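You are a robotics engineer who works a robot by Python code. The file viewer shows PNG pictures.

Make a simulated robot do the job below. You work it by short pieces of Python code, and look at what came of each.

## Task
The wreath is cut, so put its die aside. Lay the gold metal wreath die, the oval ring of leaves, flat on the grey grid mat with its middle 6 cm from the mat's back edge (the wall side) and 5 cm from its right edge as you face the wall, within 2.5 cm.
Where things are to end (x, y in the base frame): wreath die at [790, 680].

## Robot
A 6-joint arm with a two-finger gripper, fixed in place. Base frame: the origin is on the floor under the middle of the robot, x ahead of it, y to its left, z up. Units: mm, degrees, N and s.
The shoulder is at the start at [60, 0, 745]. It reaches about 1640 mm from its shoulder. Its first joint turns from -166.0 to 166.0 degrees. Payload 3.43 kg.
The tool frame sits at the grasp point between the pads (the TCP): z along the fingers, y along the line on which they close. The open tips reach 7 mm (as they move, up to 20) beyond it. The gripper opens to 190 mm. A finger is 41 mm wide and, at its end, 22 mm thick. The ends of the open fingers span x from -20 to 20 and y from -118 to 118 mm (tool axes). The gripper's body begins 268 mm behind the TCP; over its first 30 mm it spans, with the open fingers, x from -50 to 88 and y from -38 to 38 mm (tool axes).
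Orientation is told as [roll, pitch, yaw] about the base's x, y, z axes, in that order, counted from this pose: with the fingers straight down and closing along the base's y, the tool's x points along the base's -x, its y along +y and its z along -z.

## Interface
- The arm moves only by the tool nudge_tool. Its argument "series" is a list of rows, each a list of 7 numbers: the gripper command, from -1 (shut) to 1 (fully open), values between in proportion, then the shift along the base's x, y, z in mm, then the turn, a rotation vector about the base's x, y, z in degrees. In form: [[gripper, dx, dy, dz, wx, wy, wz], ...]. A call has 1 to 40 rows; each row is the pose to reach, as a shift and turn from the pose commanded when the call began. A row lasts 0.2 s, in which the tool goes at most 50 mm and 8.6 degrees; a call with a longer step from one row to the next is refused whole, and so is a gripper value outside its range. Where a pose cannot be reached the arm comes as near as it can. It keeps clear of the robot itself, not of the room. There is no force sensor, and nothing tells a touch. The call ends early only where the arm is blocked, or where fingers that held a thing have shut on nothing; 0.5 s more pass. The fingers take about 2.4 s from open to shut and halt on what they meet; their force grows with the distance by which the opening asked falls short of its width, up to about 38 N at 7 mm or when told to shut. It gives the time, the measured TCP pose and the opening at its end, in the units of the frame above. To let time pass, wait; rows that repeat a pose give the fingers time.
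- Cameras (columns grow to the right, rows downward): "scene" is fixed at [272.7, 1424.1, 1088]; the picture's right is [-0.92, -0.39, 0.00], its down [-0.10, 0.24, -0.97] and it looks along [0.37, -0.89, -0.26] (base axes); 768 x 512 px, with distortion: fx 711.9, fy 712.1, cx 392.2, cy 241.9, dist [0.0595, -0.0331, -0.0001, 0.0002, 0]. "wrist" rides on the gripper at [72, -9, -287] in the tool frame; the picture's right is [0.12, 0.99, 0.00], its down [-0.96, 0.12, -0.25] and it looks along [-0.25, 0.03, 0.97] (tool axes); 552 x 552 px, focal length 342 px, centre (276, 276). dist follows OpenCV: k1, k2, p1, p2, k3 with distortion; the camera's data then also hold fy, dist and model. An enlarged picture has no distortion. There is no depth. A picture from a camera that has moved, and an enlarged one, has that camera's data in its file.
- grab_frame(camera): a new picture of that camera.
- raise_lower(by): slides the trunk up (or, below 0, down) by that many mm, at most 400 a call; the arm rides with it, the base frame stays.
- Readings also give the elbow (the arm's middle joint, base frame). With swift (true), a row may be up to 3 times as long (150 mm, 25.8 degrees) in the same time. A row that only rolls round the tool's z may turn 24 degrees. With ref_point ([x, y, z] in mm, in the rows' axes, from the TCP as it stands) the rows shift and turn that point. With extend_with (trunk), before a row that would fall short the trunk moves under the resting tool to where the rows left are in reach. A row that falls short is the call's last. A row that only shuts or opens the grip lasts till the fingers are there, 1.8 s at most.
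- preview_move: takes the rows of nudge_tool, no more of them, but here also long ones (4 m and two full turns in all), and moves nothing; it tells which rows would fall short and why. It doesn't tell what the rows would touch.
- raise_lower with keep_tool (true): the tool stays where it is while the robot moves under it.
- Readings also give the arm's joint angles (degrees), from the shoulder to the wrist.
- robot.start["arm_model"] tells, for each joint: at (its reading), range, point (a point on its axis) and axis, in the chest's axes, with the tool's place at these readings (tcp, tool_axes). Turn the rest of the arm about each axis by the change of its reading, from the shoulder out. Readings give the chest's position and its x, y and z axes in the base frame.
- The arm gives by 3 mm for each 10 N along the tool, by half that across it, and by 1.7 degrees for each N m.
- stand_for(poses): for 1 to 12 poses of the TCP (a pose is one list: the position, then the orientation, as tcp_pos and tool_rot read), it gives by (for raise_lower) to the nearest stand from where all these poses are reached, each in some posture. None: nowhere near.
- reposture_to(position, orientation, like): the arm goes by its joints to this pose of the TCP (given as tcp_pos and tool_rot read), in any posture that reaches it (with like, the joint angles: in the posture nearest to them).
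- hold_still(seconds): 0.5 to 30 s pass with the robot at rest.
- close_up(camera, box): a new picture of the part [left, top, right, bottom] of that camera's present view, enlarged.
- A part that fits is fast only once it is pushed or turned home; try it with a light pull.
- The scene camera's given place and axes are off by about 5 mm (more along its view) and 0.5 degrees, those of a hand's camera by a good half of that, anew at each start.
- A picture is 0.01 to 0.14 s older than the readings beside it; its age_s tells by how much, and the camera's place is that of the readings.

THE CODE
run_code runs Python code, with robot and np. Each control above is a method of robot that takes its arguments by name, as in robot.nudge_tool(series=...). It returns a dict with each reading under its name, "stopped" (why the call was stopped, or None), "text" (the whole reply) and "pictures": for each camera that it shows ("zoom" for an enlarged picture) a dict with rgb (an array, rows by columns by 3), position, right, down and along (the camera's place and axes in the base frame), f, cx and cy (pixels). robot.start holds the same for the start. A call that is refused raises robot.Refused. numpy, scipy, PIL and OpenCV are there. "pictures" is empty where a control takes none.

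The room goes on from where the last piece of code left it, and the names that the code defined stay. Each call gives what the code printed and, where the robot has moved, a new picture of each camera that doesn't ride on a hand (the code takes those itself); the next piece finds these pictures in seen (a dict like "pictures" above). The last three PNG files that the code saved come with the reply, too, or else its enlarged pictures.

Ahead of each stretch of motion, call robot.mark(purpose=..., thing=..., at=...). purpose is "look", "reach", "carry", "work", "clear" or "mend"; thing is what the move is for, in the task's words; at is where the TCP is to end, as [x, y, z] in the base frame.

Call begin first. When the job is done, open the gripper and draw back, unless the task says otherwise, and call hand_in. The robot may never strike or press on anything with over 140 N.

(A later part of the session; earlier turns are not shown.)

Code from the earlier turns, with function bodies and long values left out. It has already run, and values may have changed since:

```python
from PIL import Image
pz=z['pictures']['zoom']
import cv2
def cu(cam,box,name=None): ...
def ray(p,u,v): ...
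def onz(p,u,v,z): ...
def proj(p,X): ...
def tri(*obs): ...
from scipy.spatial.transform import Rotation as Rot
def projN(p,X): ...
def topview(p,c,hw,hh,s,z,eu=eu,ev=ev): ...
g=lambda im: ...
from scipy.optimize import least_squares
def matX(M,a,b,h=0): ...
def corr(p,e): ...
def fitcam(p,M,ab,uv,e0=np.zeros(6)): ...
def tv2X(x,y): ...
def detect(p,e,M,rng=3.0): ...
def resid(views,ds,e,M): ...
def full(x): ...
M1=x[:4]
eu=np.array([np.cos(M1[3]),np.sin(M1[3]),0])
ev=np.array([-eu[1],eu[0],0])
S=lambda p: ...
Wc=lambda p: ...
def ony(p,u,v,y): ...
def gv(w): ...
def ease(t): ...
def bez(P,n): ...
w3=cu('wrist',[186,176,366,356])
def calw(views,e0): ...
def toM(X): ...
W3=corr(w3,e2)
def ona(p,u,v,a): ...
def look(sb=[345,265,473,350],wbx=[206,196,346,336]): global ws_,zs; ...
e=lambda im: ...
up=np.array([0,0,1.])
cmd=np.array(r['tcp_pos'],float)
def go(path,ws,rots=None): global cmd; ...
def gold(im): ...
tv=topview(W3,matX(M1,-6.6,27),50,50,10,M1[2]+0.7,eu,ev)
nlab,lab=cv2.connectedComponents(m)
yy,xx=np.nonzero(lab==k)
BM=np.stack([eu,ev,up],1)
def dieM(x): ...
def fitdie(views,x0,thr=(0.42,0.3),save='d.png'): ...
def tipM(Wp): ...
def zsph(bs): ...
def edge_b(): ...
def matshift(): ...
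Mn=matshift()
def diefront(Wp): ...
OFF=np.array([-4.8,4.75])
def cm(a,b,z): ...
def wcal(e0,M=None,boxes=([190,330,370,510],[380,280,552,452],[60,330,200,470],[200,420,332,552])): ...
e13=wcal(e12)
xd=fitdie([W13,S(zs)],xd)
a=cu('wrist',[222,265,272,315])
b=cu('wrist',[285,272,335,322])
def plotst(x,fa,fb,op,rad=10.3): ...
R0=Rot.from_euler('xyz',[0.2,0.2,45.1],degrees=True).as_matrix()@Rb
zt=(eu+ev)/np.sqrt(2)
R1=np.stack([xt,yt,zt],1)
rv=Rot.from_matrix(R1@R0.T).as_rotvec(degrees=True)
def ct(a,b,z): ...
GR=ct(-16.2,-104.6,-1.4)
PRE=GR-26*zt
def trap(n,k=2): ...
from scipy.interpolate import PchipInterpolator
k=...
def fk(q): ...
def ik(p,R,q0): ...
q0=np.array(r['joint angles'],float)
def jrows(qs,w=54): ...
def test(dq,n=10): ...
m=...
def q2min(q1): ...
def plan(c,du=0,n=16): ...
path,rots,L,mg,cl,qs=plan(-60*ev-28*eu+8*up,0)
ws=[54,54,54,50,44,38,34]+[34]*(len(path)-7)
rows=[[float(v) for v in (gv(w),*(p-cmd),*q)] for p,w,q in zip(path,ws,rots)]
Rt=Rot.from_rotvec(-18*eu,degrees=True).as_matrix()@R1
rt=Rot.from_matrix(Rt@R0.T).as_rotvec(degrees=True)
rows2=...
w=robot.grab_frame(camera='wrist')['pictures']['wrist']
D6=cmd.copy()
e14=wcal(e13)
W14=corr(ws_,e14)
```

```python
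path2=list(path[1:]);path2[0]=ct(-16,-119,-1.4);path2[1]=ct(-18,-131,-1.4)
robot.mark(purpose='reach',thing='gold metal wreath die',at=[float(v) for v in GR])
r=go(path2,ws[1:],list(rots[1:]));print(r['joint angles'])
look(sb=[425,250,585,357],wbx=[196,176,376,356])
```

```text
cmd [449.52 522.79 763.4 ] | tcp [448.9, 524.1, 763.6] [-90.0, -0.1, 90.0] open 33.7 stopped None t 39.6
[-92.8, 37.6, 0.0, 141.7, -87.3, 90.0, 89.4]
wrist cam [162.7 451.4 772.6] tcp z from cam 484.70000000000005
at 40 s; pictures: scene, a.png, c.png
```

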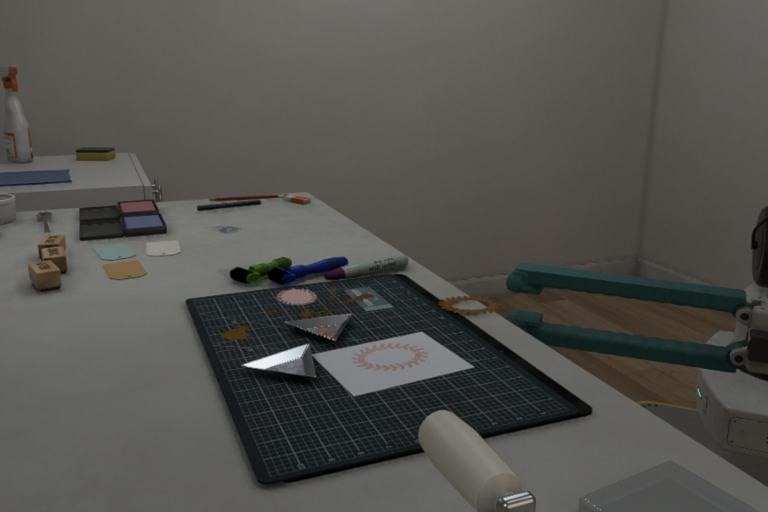

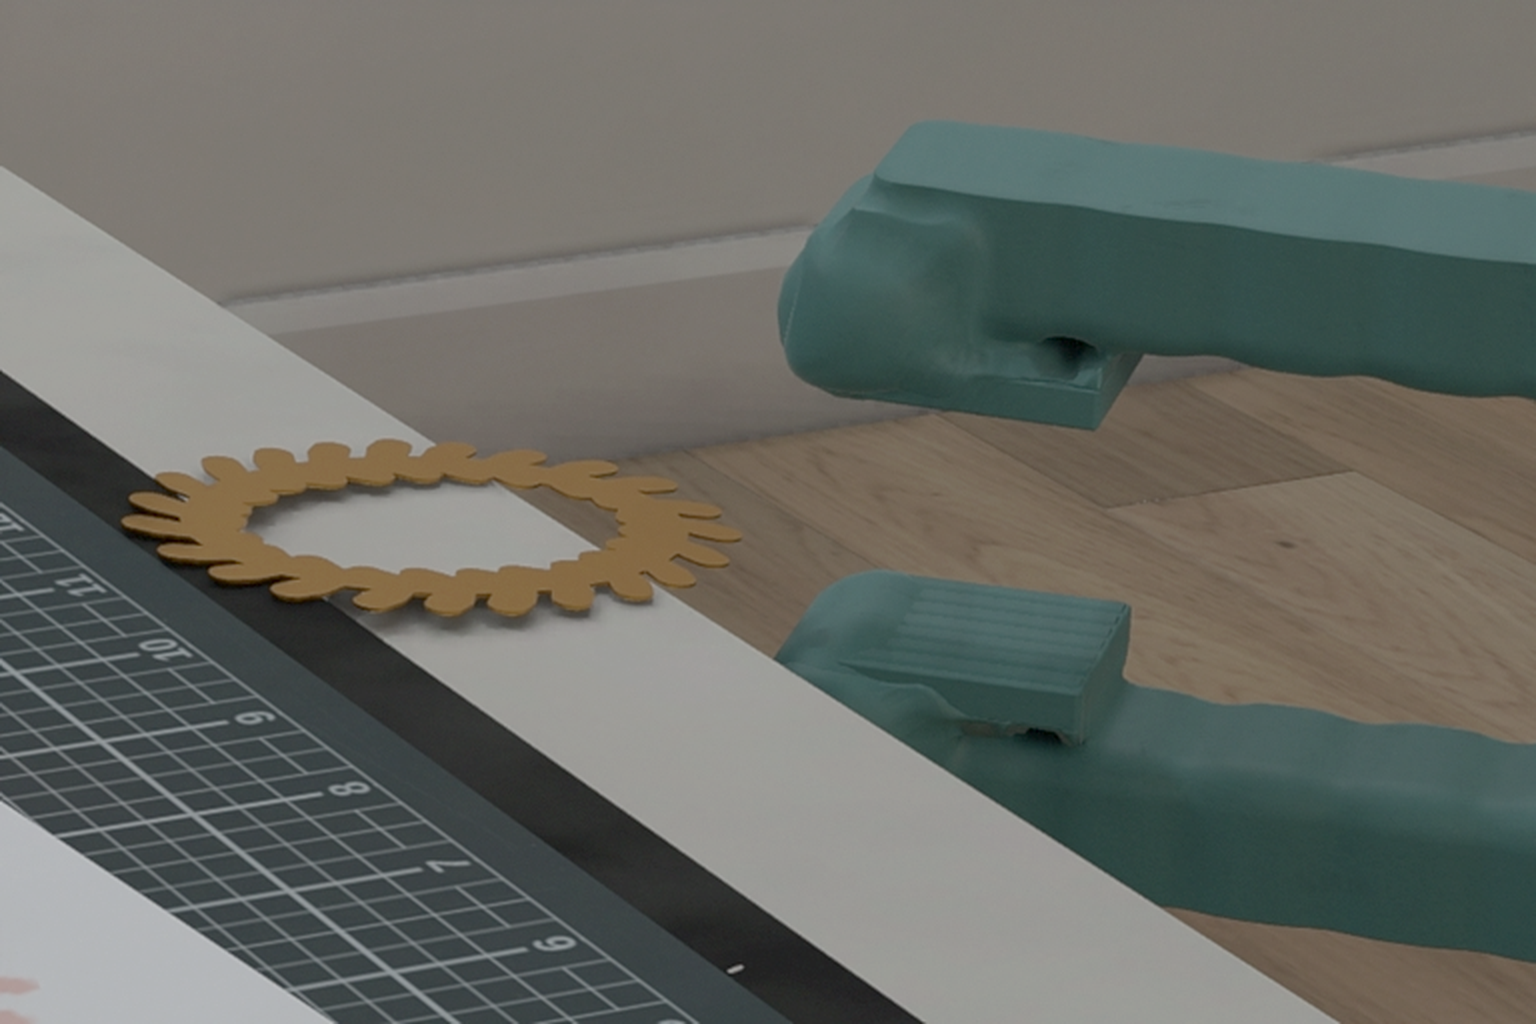

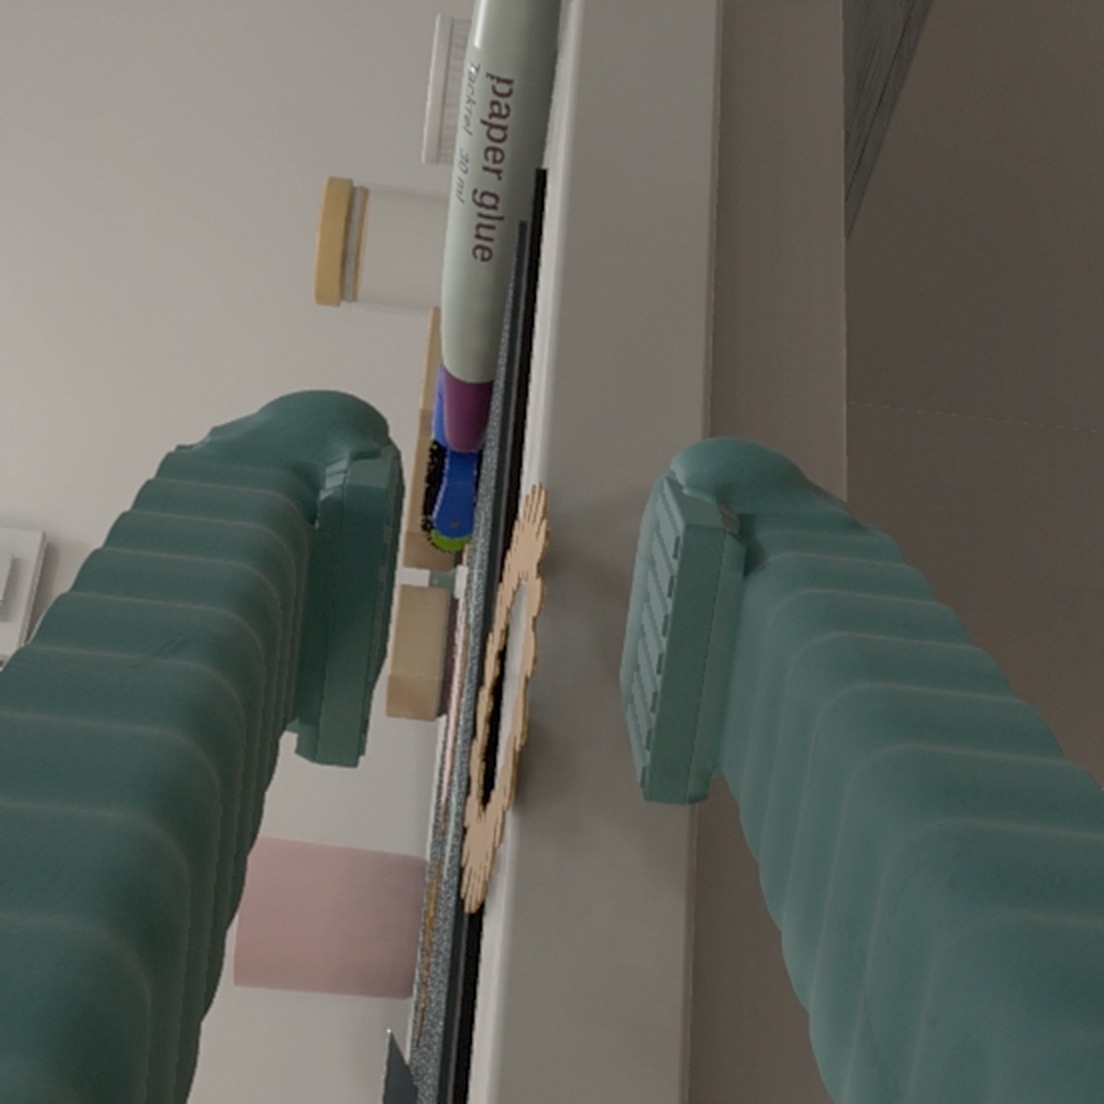

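```python
def Rcam(p): return np.stack([p['right'],p['down'],p['along']],1)
dRt=Rcam(w3).T@Rcam(W3)   # mount error, camera axes
# pad back corner geometry in (true) camera axes from the hover pose
cam0=Rcam(W3).T@(matX(M1,-10.5,30.7,58.8)-W3['position'])
axz=Rcam(W3).T@(-up);axx=Rcam(W3).T@(-ev);axy=Rcam(W3).T@(-eu)
def wpose(p,x):
    R=Rot.from_rotvec(x[3:6],degrees=True).as_matrix()@Rcam(p)@dRt
    q=dict(p);q['position']=p['position']+x[:3];q['right'],q['down'],q['along']=R.T;return q
DX=dieM(xd)@BM.T+M1[:3]
obs=[((1097,429),(357,767)),((1078,696),(645,799)),((1128,603),(686,525))]
def res(x):
    Wp=wpose(ws_,x);R=Rcam(Wp);o=[]
    for s,w in obs:
        p0_,d=ray(Wp,w[0]/2,w[1]/2);n=R@axz;X=p0_+d*((cam0@axz+x[6])/(d@n))
        o+=list((proj(S(zs),X)-np.array(s)/2)/1.0)
    u,v=projN(Wp,DX);i,j=np.argmin(v),np.argmax(v)
    o+=[u[i]-270,v[i]-243,u[j]-235,v[j]-456]
    return np.r_[o,x[3:6]/0.15,(x[6]-1.5)/1.0,x[:3]/6]
s=least_squares(res,np.r_[3,3,0,0,0,0,1.5]);print(s.x,s.fun)
Wh=wpose(ws_,s.x);R=Rcam(Wh)
for s_,w in obs:
    p0_,d=ray(Wh,w[0]/2,w[1]/2);n=R@axz;print(toM(p0_+d*((cam0@axz+s.x[6])/(d@n))))
print('tip centre',tipM(Wh),'axes',BM.T@R@axz,BM.T@R@axy,'expected',toM(cmd+18.3*zt)+[*OFF,1.5])
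```

```text
[-2.    5.87  5.04 -0.06 -0.15  0.05  1.82] [-0.62 -0.8   0.07 -1.11  0.65  1.18 -0.64 -0.75 -0.31  0.4  -0.38 -1.01
  0.32  0.32 -0.33  0.98  0.84]
[ -65.79 -128.88   18.14]
[ -65.78 -128.77  -20.14]
[ -39.38 -155.08  -20.39]
tip centre [ -22.03 -111.71   -1.03] axes [0.71 0.71 0.  ] [-0.  0. -1.] expected [ -21.64 -110.04   -1.38]
at 40 s; pictures: none, as the robot has not moved
```

```python
G1=cmd+19.1*eu+20.4*ev-0.2*up
robot.mark(purpose='reach',thing='gold metal wreath die',at=[float(v) for v in G1])
path=[cmd+(G1-cmd)*f for f in (0.2,0.55,0.85,1,1,1)]
r=go(path,[34,30,26,22,14,0])
look(sb=[425,260,553,345],wbx=[216,196,366,346])
```

```text
cmd [477.45 523.75 763.2 ] | tcp [478.2, 523.3, 763.2] [-89.9, -0.1, 90.2] open 0.8 stopped None t 41.8
wrist cam [191.1 451.2 772.8] tcp z from cam 484.9
at 42 s; pictures: scene, a.png, c.png
```

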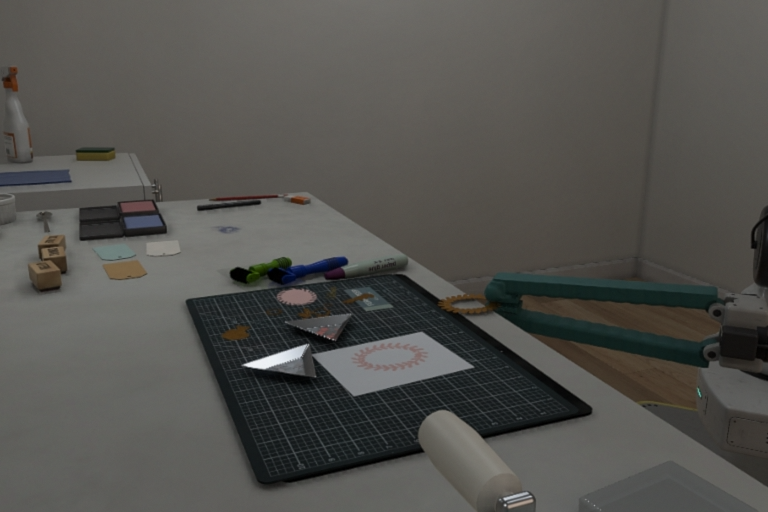

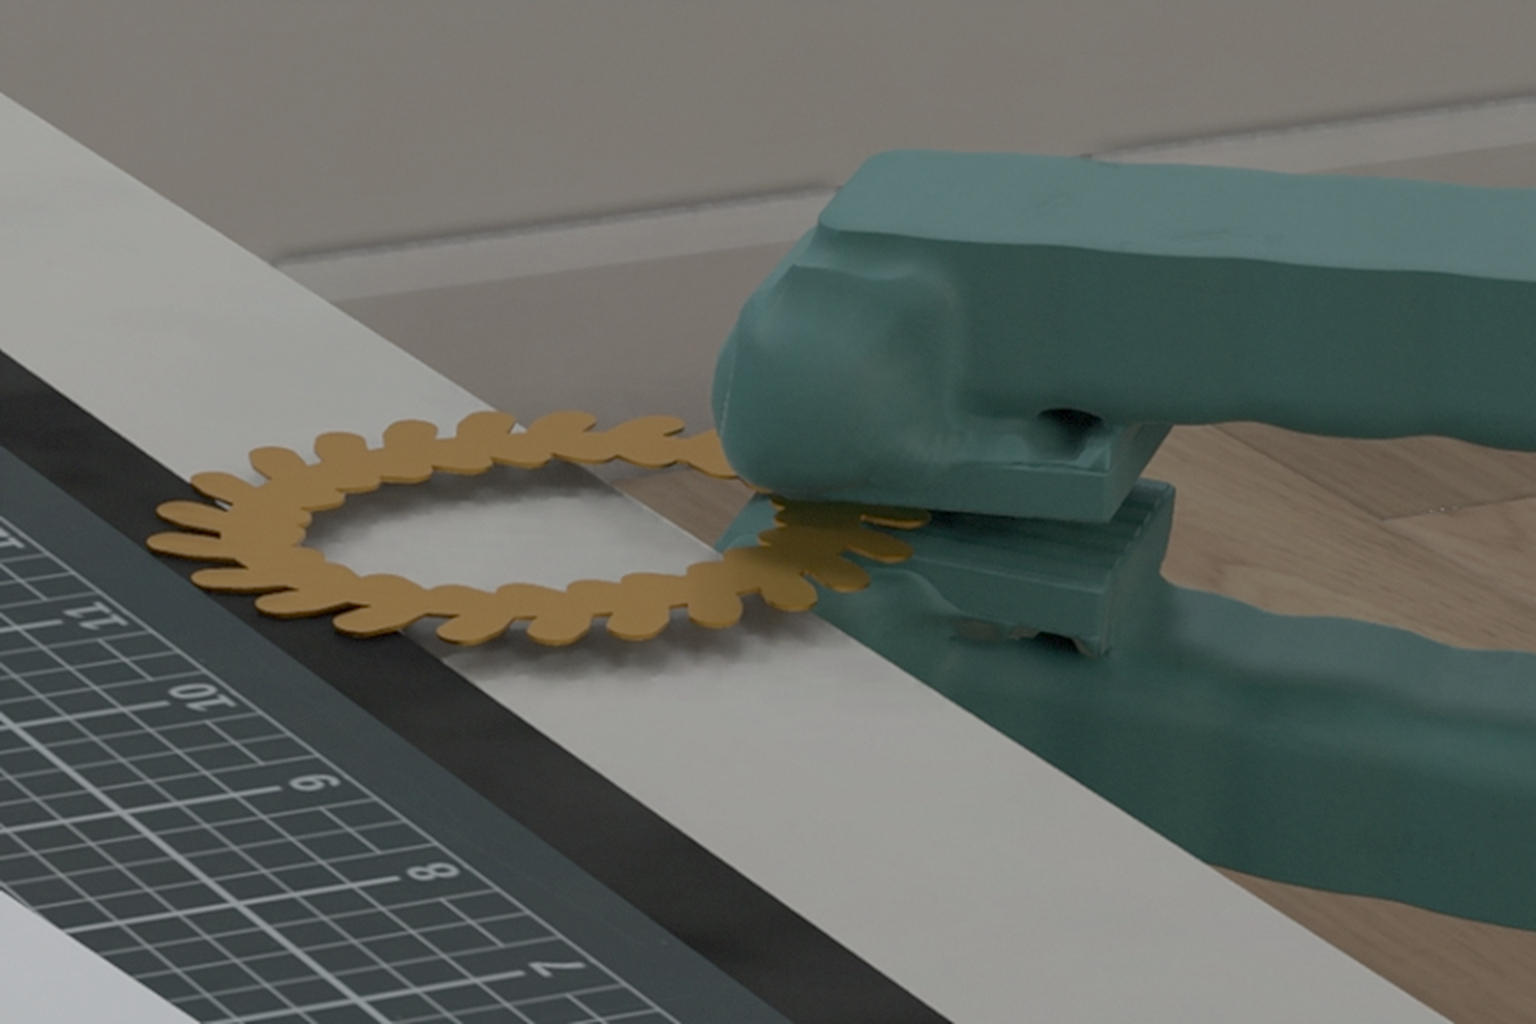

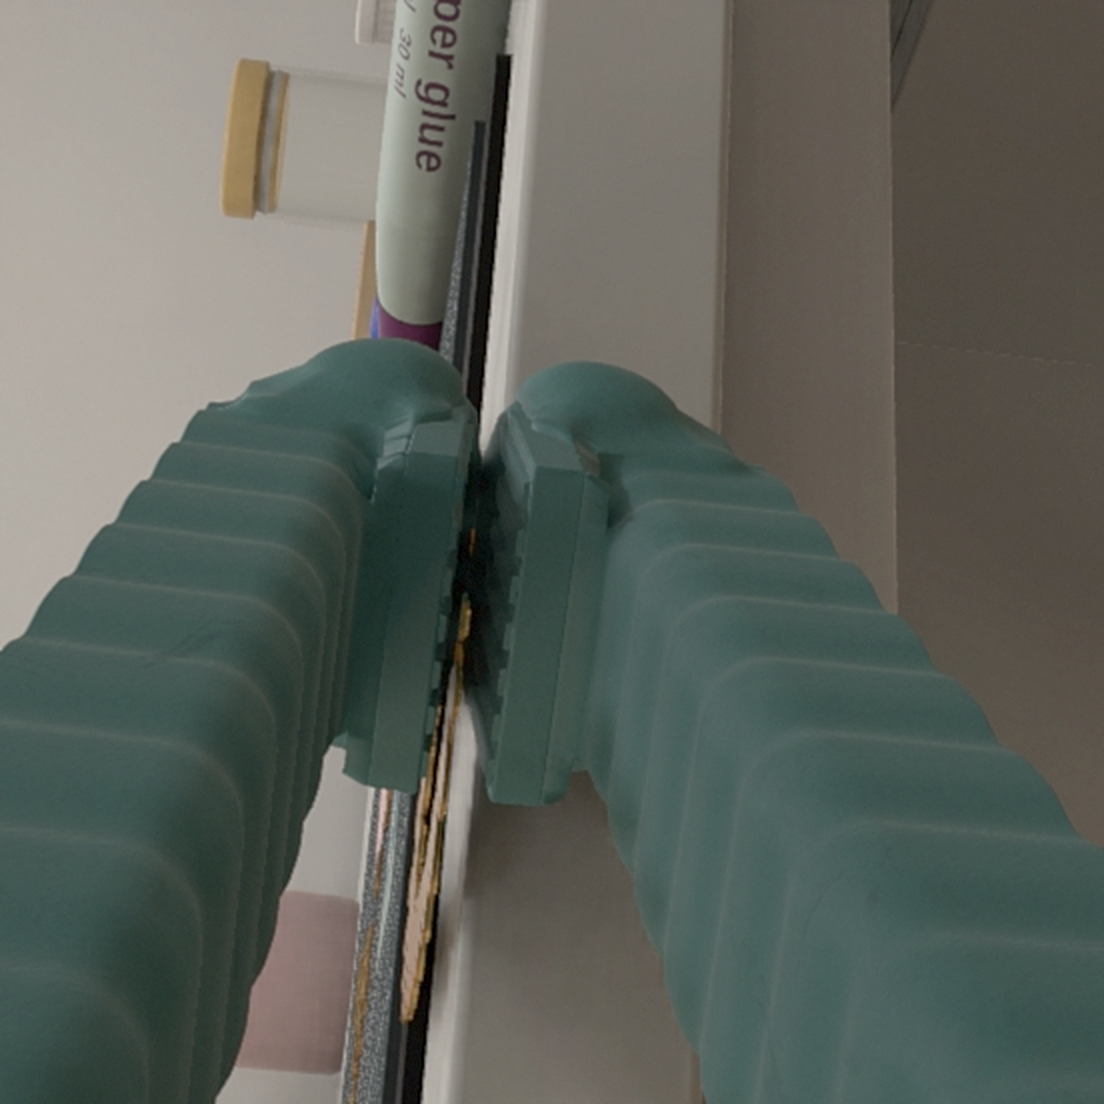

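```python
L0=cmd.copy()
robot.mark(purpose='carry',thing='gold metal wreath die',at=[float(v) for v in ct(91,184,28)])
r=go([L0+h*up for h in(4,14,27,37,42)],[0]*5)
look(sb=[425,228,553,313],wbx=[216,196,366,346])
```

```text
cmd [477.45 523.75 805.2 ] | tcp [479.3, 525.6, 806.8] [-90.3, 0.2, 90.2] open 0.8 stopped None t 43.2
wrist cam [191.8 452.9 813.2] tcp z from cam 525.3000000000001
at 43 s; pictures: scene, a.png, c.png
```

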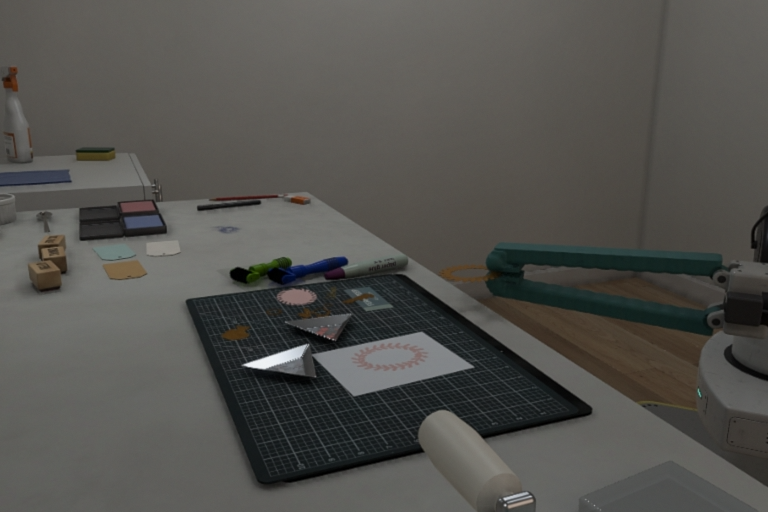

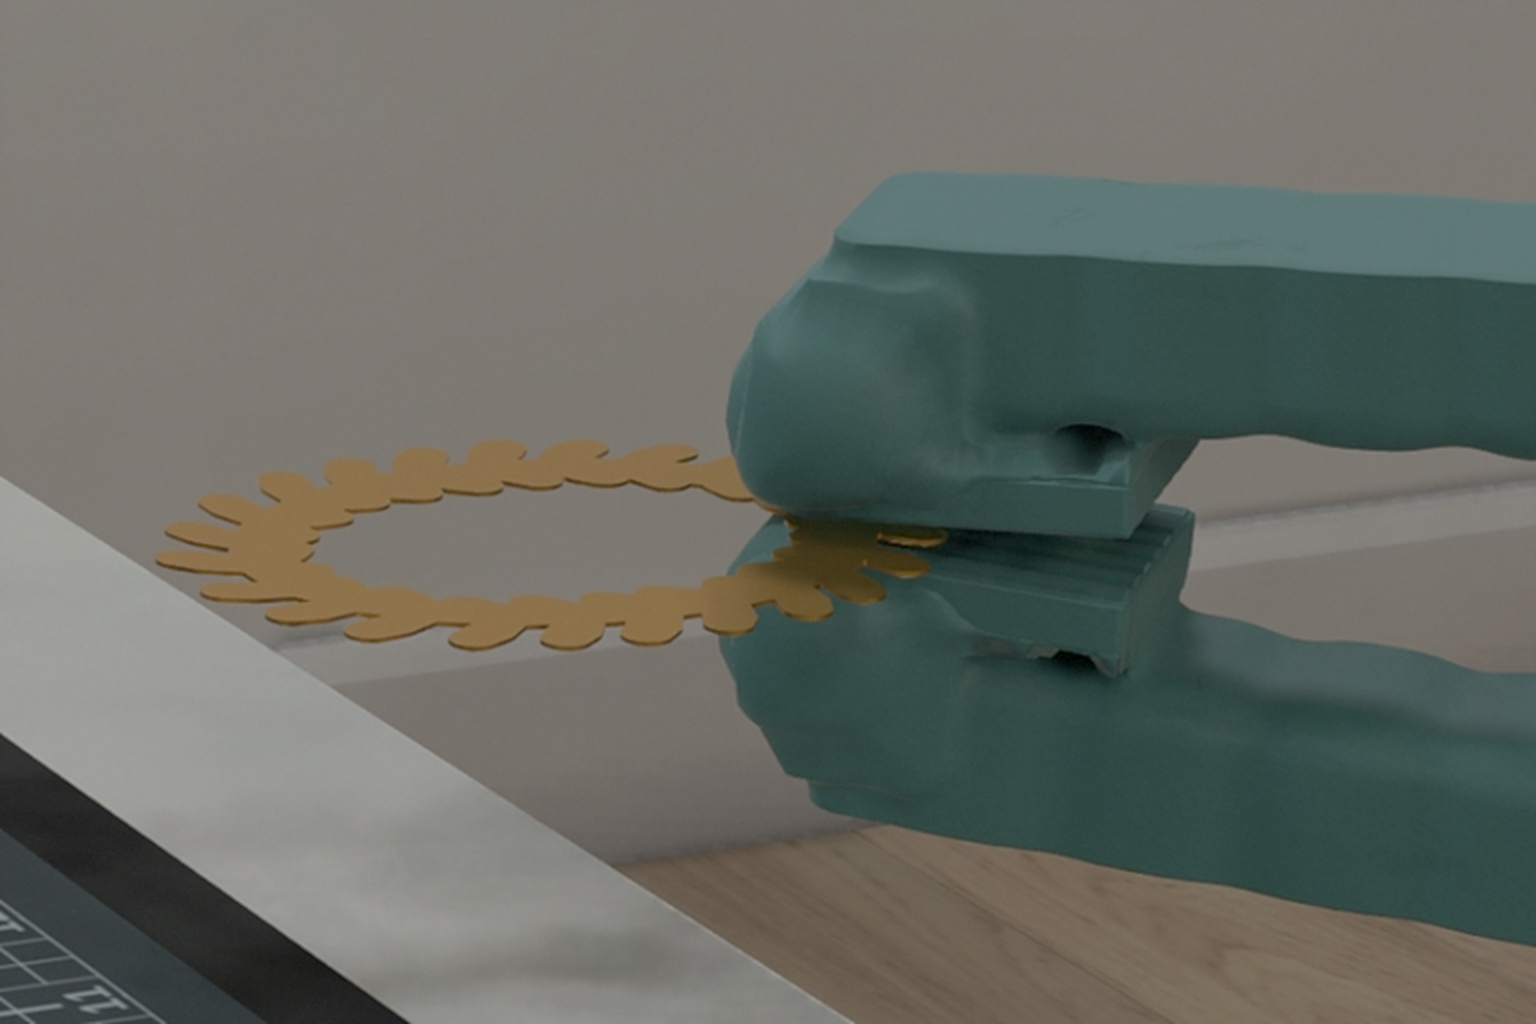

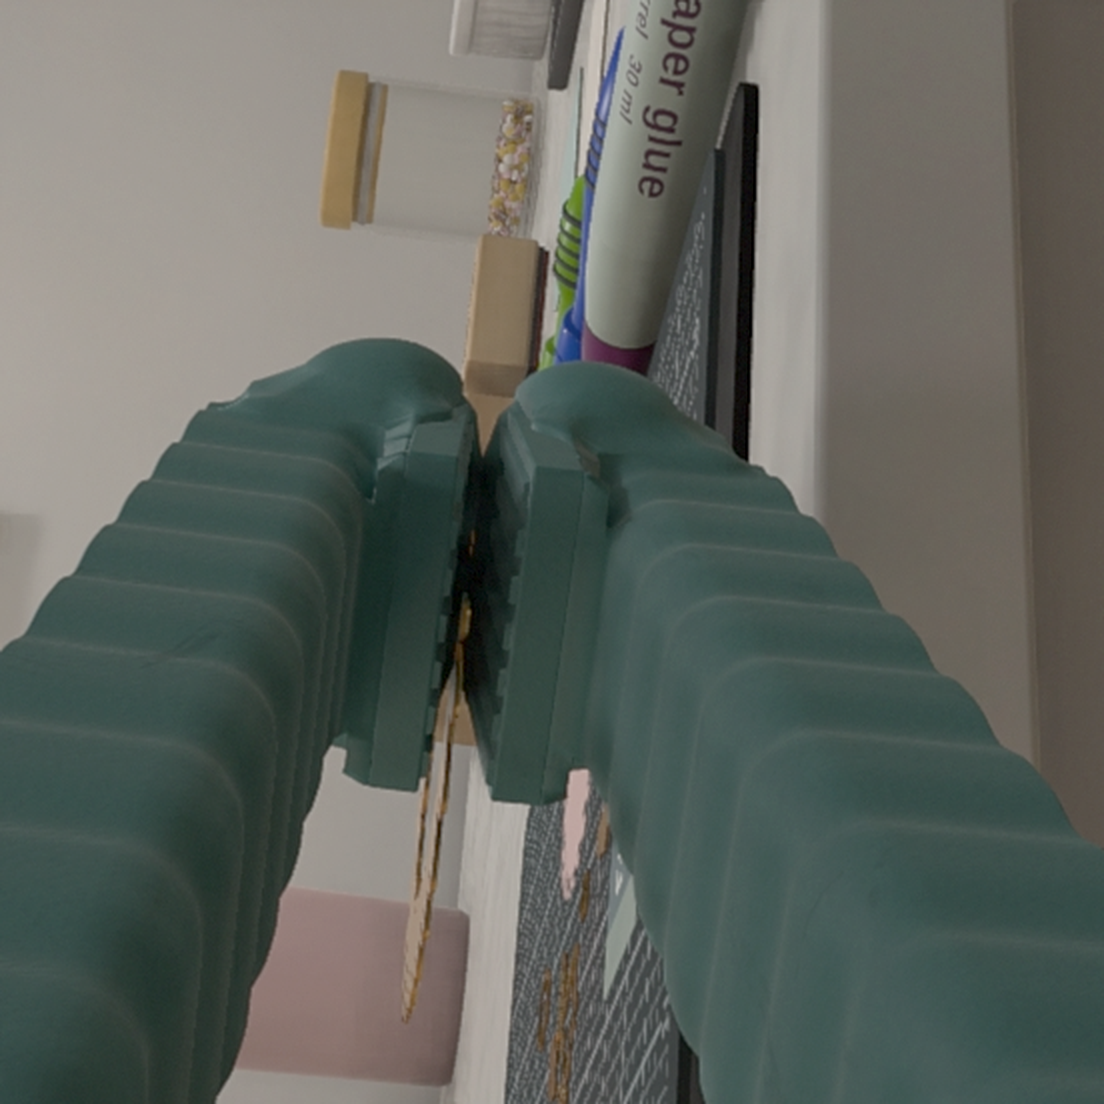

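```python
TH=24.
sn,cs_=np.sin(np.radians(TH)),np.cos(np.radians(TH))
def cg(a,b,z): return G1+(a+16.2)*eu+(b+104.6)*ev+(z+1.2)*up
PL=cg(92.5-1.5,273.5-91.8*cs_,91.8*sn+0.4)
HV=PL+11*up
n=13
path=list(bez([cmd,cmd+45*up+40*ev+14*eu,HV+45*up-25*ev-9*eu,HV],n))
rots=[-TH*ease(min(1,(i+1)/10))*eu for i in range(n)]
for p,q in zip(path,rots):
    Rq=Rot.from_rotvec(q,degrees=True).as_matrix();R=Rq@R1
    print(toM(p),round(toM(p+Rq@(91.8*ev))[2],1),round(min(toM(p+R@[sx,45,-268])[2] for sx in(-55,100)),1),toM(p+R@[0,0,-415]))
rows=[[float(v) for v in (-1,*(p-cmd),*q)] for p,q in zip(path,rots)]
t=robot.preview_move(series=rows)['text'];print(t)
assert t.startswith('every')
robot.mark(purpose='carry',thing='gold metal wreath die',at=[float(v) for v in PL])
r=go(path,[0]*n,rots)
look(sb=[180,225,340,332],wbx=[186,196,366,376])
```

```text
[  -9.34 -103.51   42.64] 41.6 -0.6 [-302.79 -396.94   46.08]
[ -4.95 -91.25  50.67] 46.7 12.3 [-298.4  -384.42   63.45]
[  2.43 -70.79  59.14] 50.8 27.9 [-291.02 -363.04   85.66]
[ 12.23 -43.81  66.41] 52.9 44.0 [-281.22 -334.08  109.52]
[ 23.74 -12.22  71.93] 52.8 59.2 [-269.71 -299.25  132.94]
[36.29 22.15 75.46] 50.8 72.5 [-257.16 -260.56  154.14]
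[49.21 57.49 76.88] 47.3 82.9 [-244.24 -220.28  171.52]
[61.83 92.   76.07] 42.4 89.4 [-231.62 -181.03  183.64]
[ 73.49 123.86  72.95] 36.6 91.3 [-219.96 -145.6   189.15]
[ 83.49 151.18  67.46] 30.1 87.6 [-209.96 -116.9   186.82]
[ 91.05 171.86  59.75] 22.4 79.9 [-202.4   -96.22  179.11]
[ 95.37 183.73  51.19] 13.9 71.3 [-198.08  -84.35  170.55]
[ 96.52 186.9   46.86] 9.5 67.0 [-196.93  -81.18  166.21]
every row is in reach
cmd [761.1  656.47 813.14] | tcp [762.2, 657.2, 812.9] [-72.6, 16.7, 92.6] open 0.8 stopped None t 46.2
wrist cam [492.6 603.  923.3] tcp z from cam 635.4
at 46 s; pictures: scene, a.png, c.png
```

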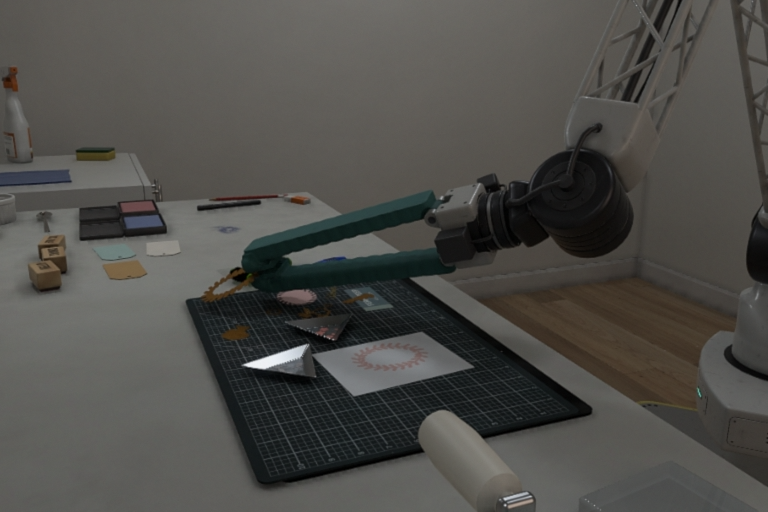

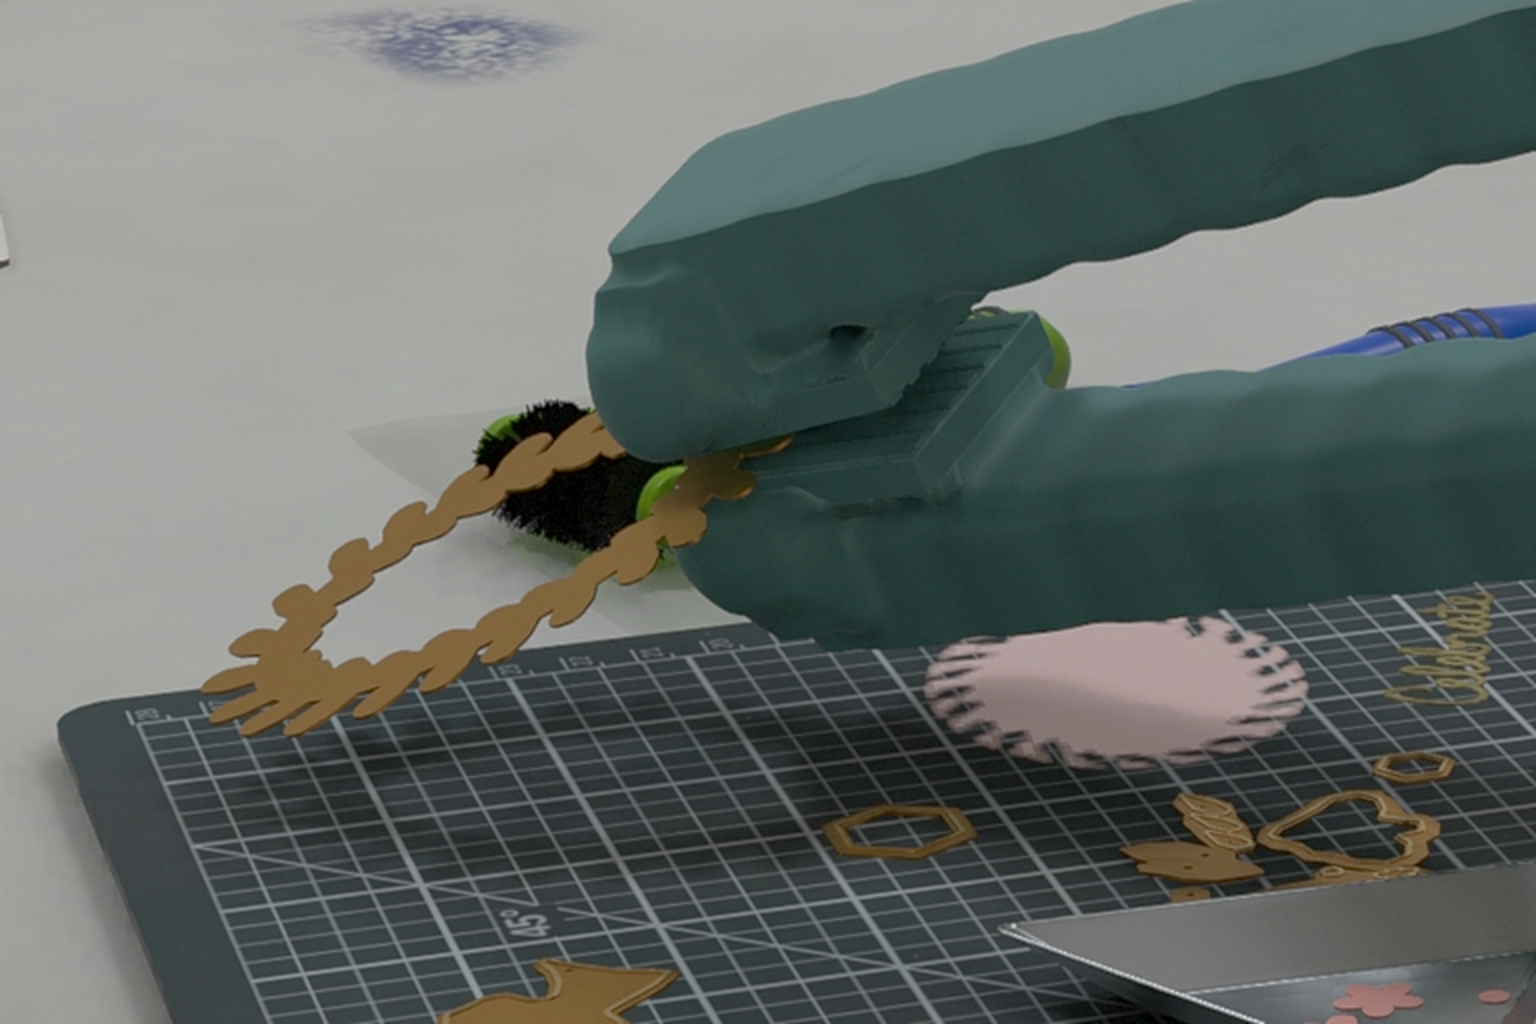

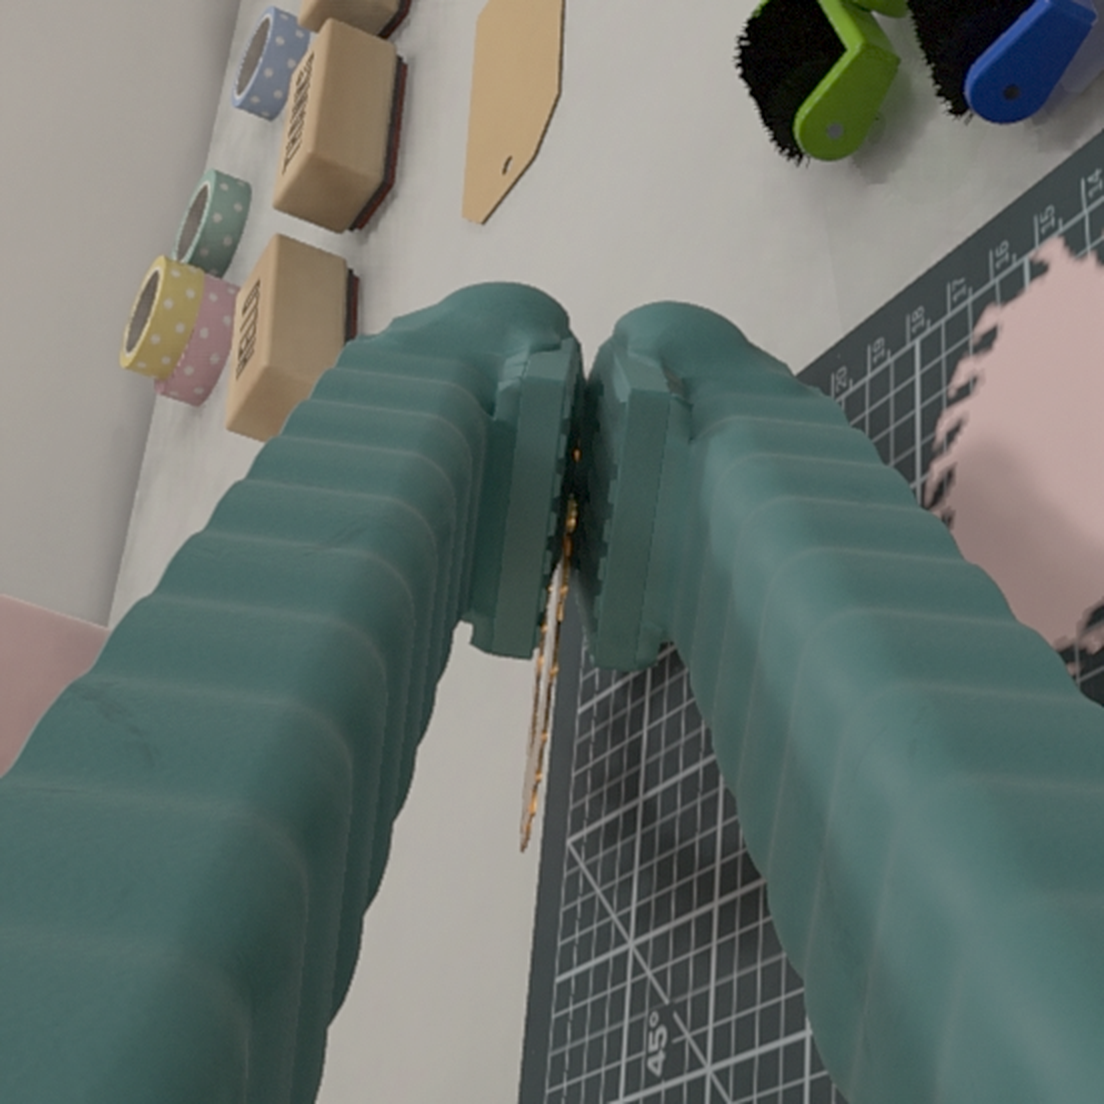

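```python
# seed the wrist camera with two grid points on the 45-degree line: (14,10) and (15,11) inches
ab=np.array([[2,10],[3,11],[5,7]])*25.4;uv=np.array([[631,945],[568,843],[918,341]])/2
print([toM(onz(ws_,*q,M1[2])) for q in uv])
def r0(e):
    u,v=projN(corr(ws_,e),matX(Mn,ab[:,0],ab[:,1]));return np.r_[u-uv[:,0],v-uv[:,1],e[:3]/5,e[3:]/0.3]
s=least_squares(r0,np.zeros(6));print(s.x,s.fun[:6])
e15=wcal(s.x,boxes=([260,290,370,400],[260,370,400,510],[300,400,452,552],[350,170,470,290]))
W15=corr(ws_,e15);print('tips',tipM(W15))
xd2=fitdie([W15,S(zs)],[92.5,233.4,29.3,-24,0,-0.8],thr=(0.15,0.3))
P=dieM(xd2);print('lowest',P[np.argmin(P[:,2])])
print('lower finger corner',[ona(S(zs),825/2,650/2,a) for a in(78,82,86)])
```

```text
[array([ 53.25, 238.61,   0.  ]), array([ 77.77, 263.09,   0.  ]), array([126.78, 164.4 ,   0.  ])]
[ 0.36  7.12  4.46  0.03 -0.08  0.13] [ 0.01  0.08 -0.17  0.28 -0.21 -0.02]
cal [5, 6, 2, 1] [1.   7.28 5.77 0.07 0.22 0.11] 0.15110609602663472
tips [105.41 203.66  42.91]
die pose (a,b,top z, rx,ry,rz) [ 93.05 233.23  29.51 -23.89   0.42  -1.34] median res 1.5140090623446216
lowest [ 91.07 273.33  11.76]
lower finger corner [array([ 78.  , 193.11,  15.65]), array([ 82.  , 192.24,  14.25]), array([ 86.  , 191.36,  12.84])]
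at 46 s; pictures: d.png
```

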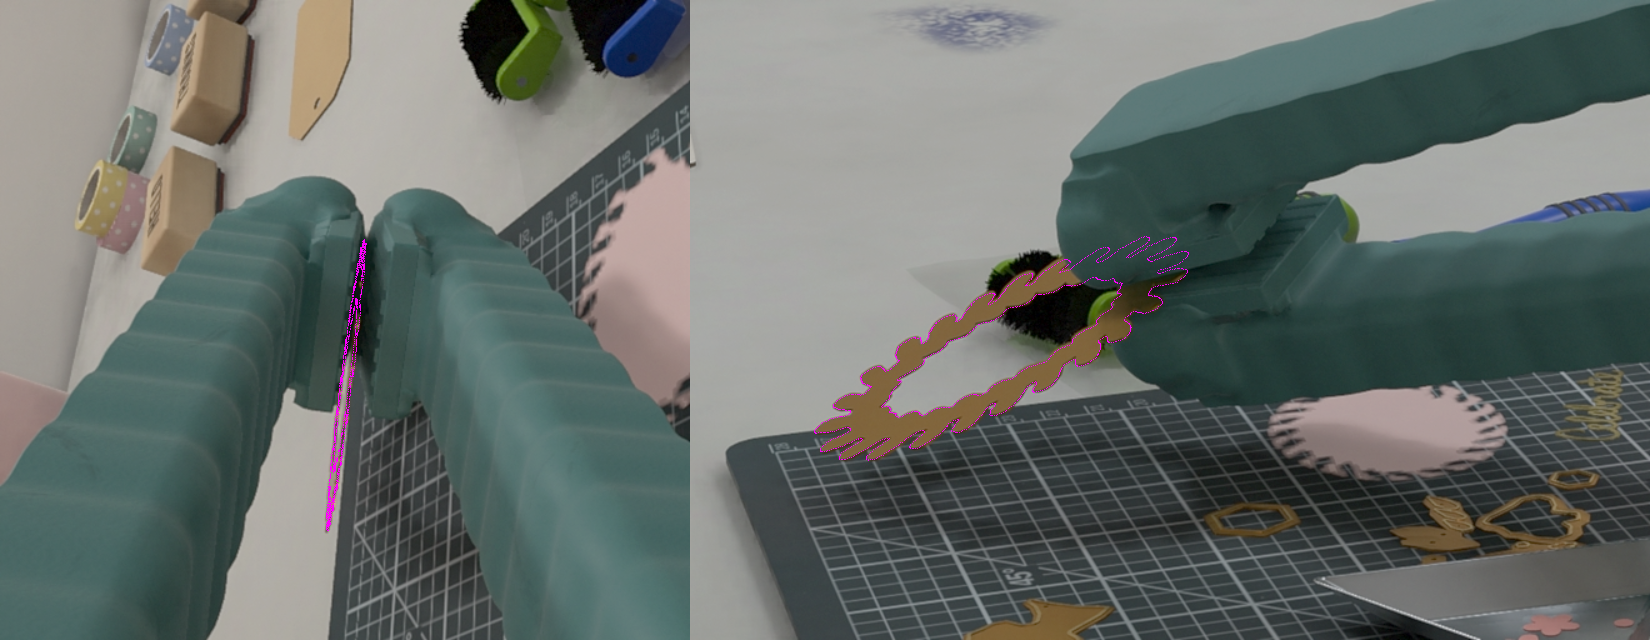

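```python
H0=cmd.copy();P0=H0-11.2*up
robot.mark(purpose='carry',thing='gold metal wreath die',at=[float(v) for v in P0])
r=go([H0-4*up,H0-9*up,P0,P0],[0,0,0,5.5])
dv=(0.2*eu-ev)
path=[P0+s*dv+min(1,s/10)*up for s in(1.5,5,10,15,20,25,30,33)]
robot.mark(purpose='clear',thing='gold metal wreath die',at=[float(v) for v in path[-1]])
if r['stopped'] is None: r=go(path,[5.5]*len(path))
look(sb=[180,245,340,352],wbx=[186,226,366,406])
```

```text
cmd [761.1  656.47 801.94] | tcp [763.5, 658.9, 806.5] [-73.0, 16.4, 92.6] open 18.1 stopped None t 47.5
cmd [742.47 628.43 802.94] | tcp [742.1, 628.4, 802.7] [-72.7, 16.7, 92.7] open 5.1 stopped None t 49.5
wrist cam [472.5 574.1 914.8] tcp z from cam 626.9
at 50 s; pictures: scene, a.png, c.png
```

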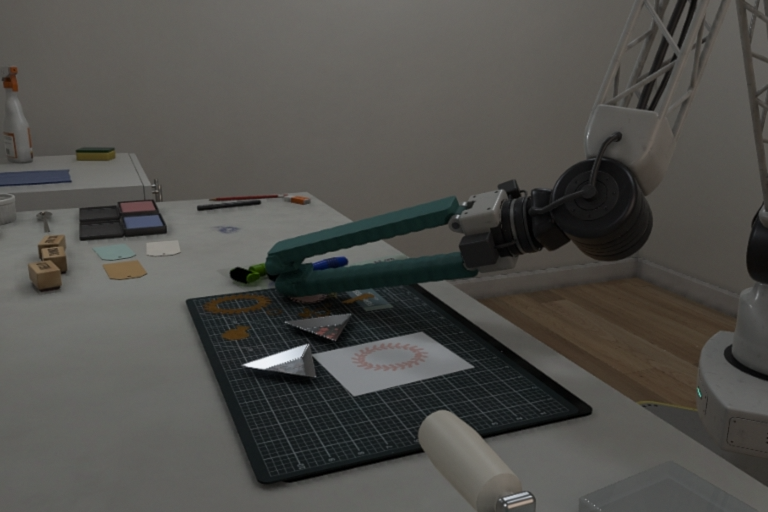

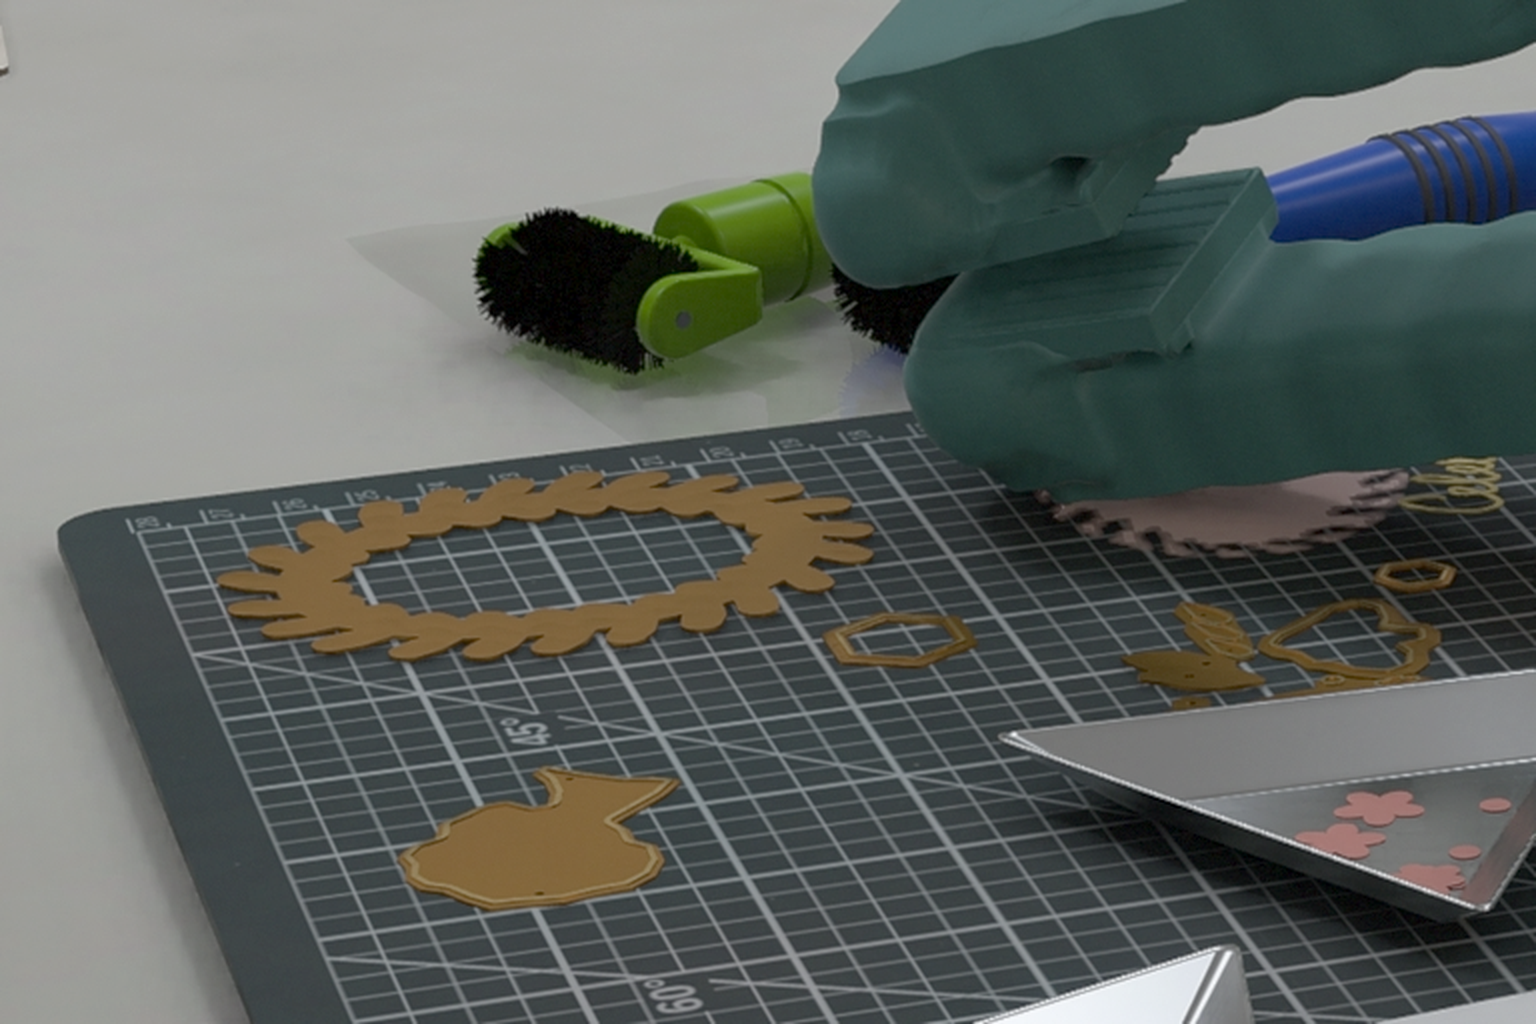

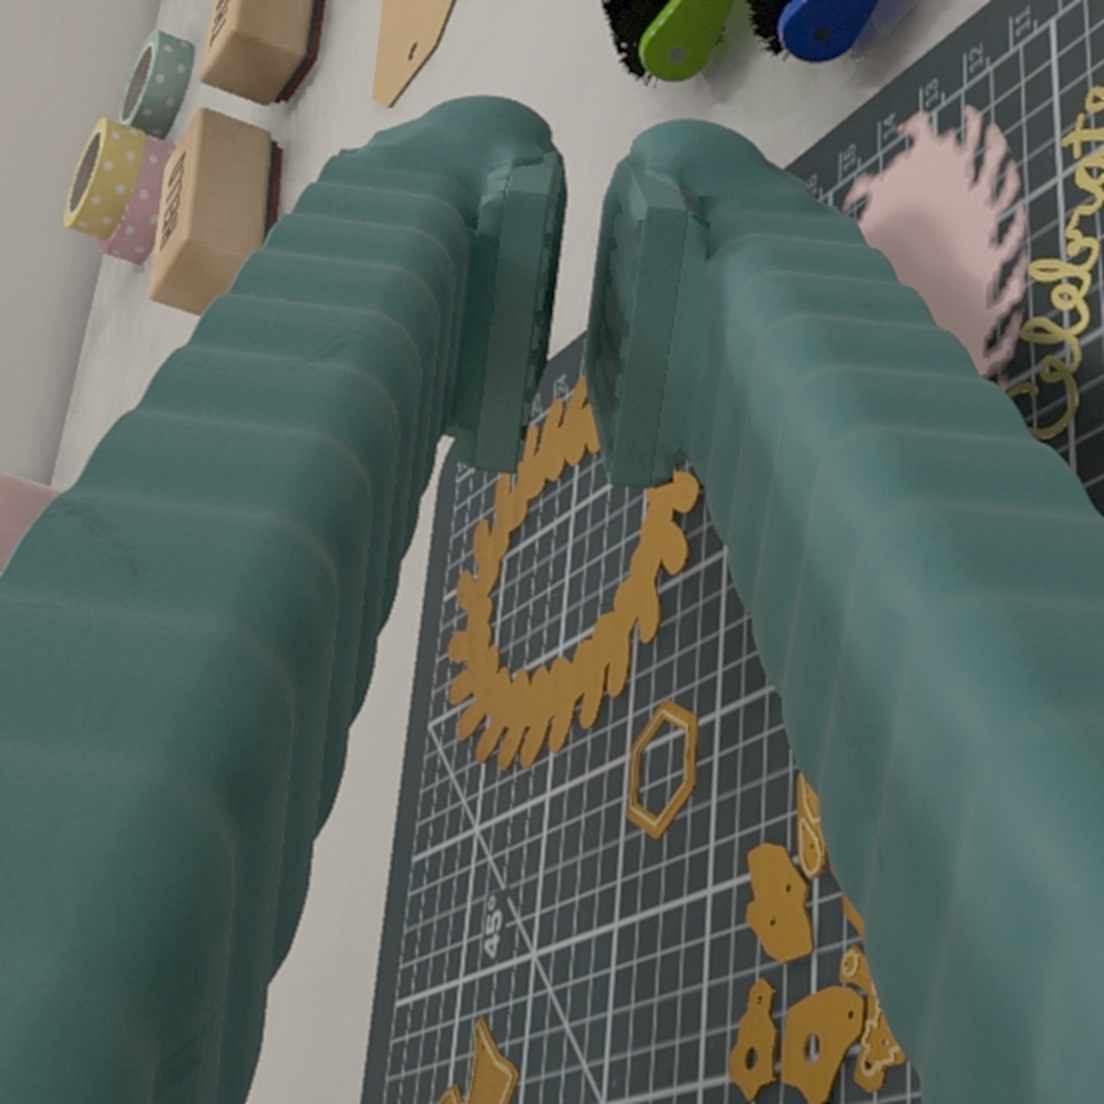

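```python
E=cmd+195*up-25*ev
n=10
path=list(bez([cmd,cmd+70*up-20*ev,E],n))
ws=[5.5,10,30,55,85,115,145,170,190,190]
rows=[[float(v) for v in (gv(w),*(p-cmd),0,0,0)] for p,w in zip(path,ws)]
t=robot.preview_move(series=rows)['text'];print(t)
assert t.startswith('every')
robot.mark(purpose='clear',thing='gold metal wreath die',at=[float(v) for v in E])
r=go(path,ws)
Mn=matshift()
zf2=cu('scene',[175,262,303,347])
xf=fitdie([S(zf2)],[93,229,0.4,0,0,0],thr=(0.3,))
tv=topview(S(zf2),matX(M1,70,220),90,90,5,M1[2]+0.35,eu,ev)
m=(gold(tv)>0.3).astype(np.uint8);nl,lab=cv2.connectedComponents(m);k=np.argmax(np.bincount(lab.ravel())[1:])+1
yy,xx=np.nonzero(lab==k);a=(xx.min()+xx.max())/10-20;b=310-(yy.min()+yy.max())/10
print('die centre',a,b,'from right edge',138.6-a,'from back edge',289.4-b,'base',matX(M1,a-OFF[0],b-OFF[1]))
Image.fromarray(g(tv)).save('t2.png')
pzf=cu('scene',[170,230,610,500]);Image.fromarray(np.vstack([g(pz['rgb']),g(pzf['rgb'])])).save('t1.png')
```

```text
would fall short: row 9, 10 (row 9: the arm would meet the robot's body; short by 16.0 mm and 0.0 degrees; the last pose is in reach with the trunk moved by 50.0 mm; with extend_with the robot looks for a place from which the rows are in reach)
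Traceback (most recent call last):
  File "code47", line 8, in <module>
    assert t.startswith('every')
           ~~~~~~~~~~~~^^^^^^^^^
AssertionError
at 50 s; pictures: scene
```

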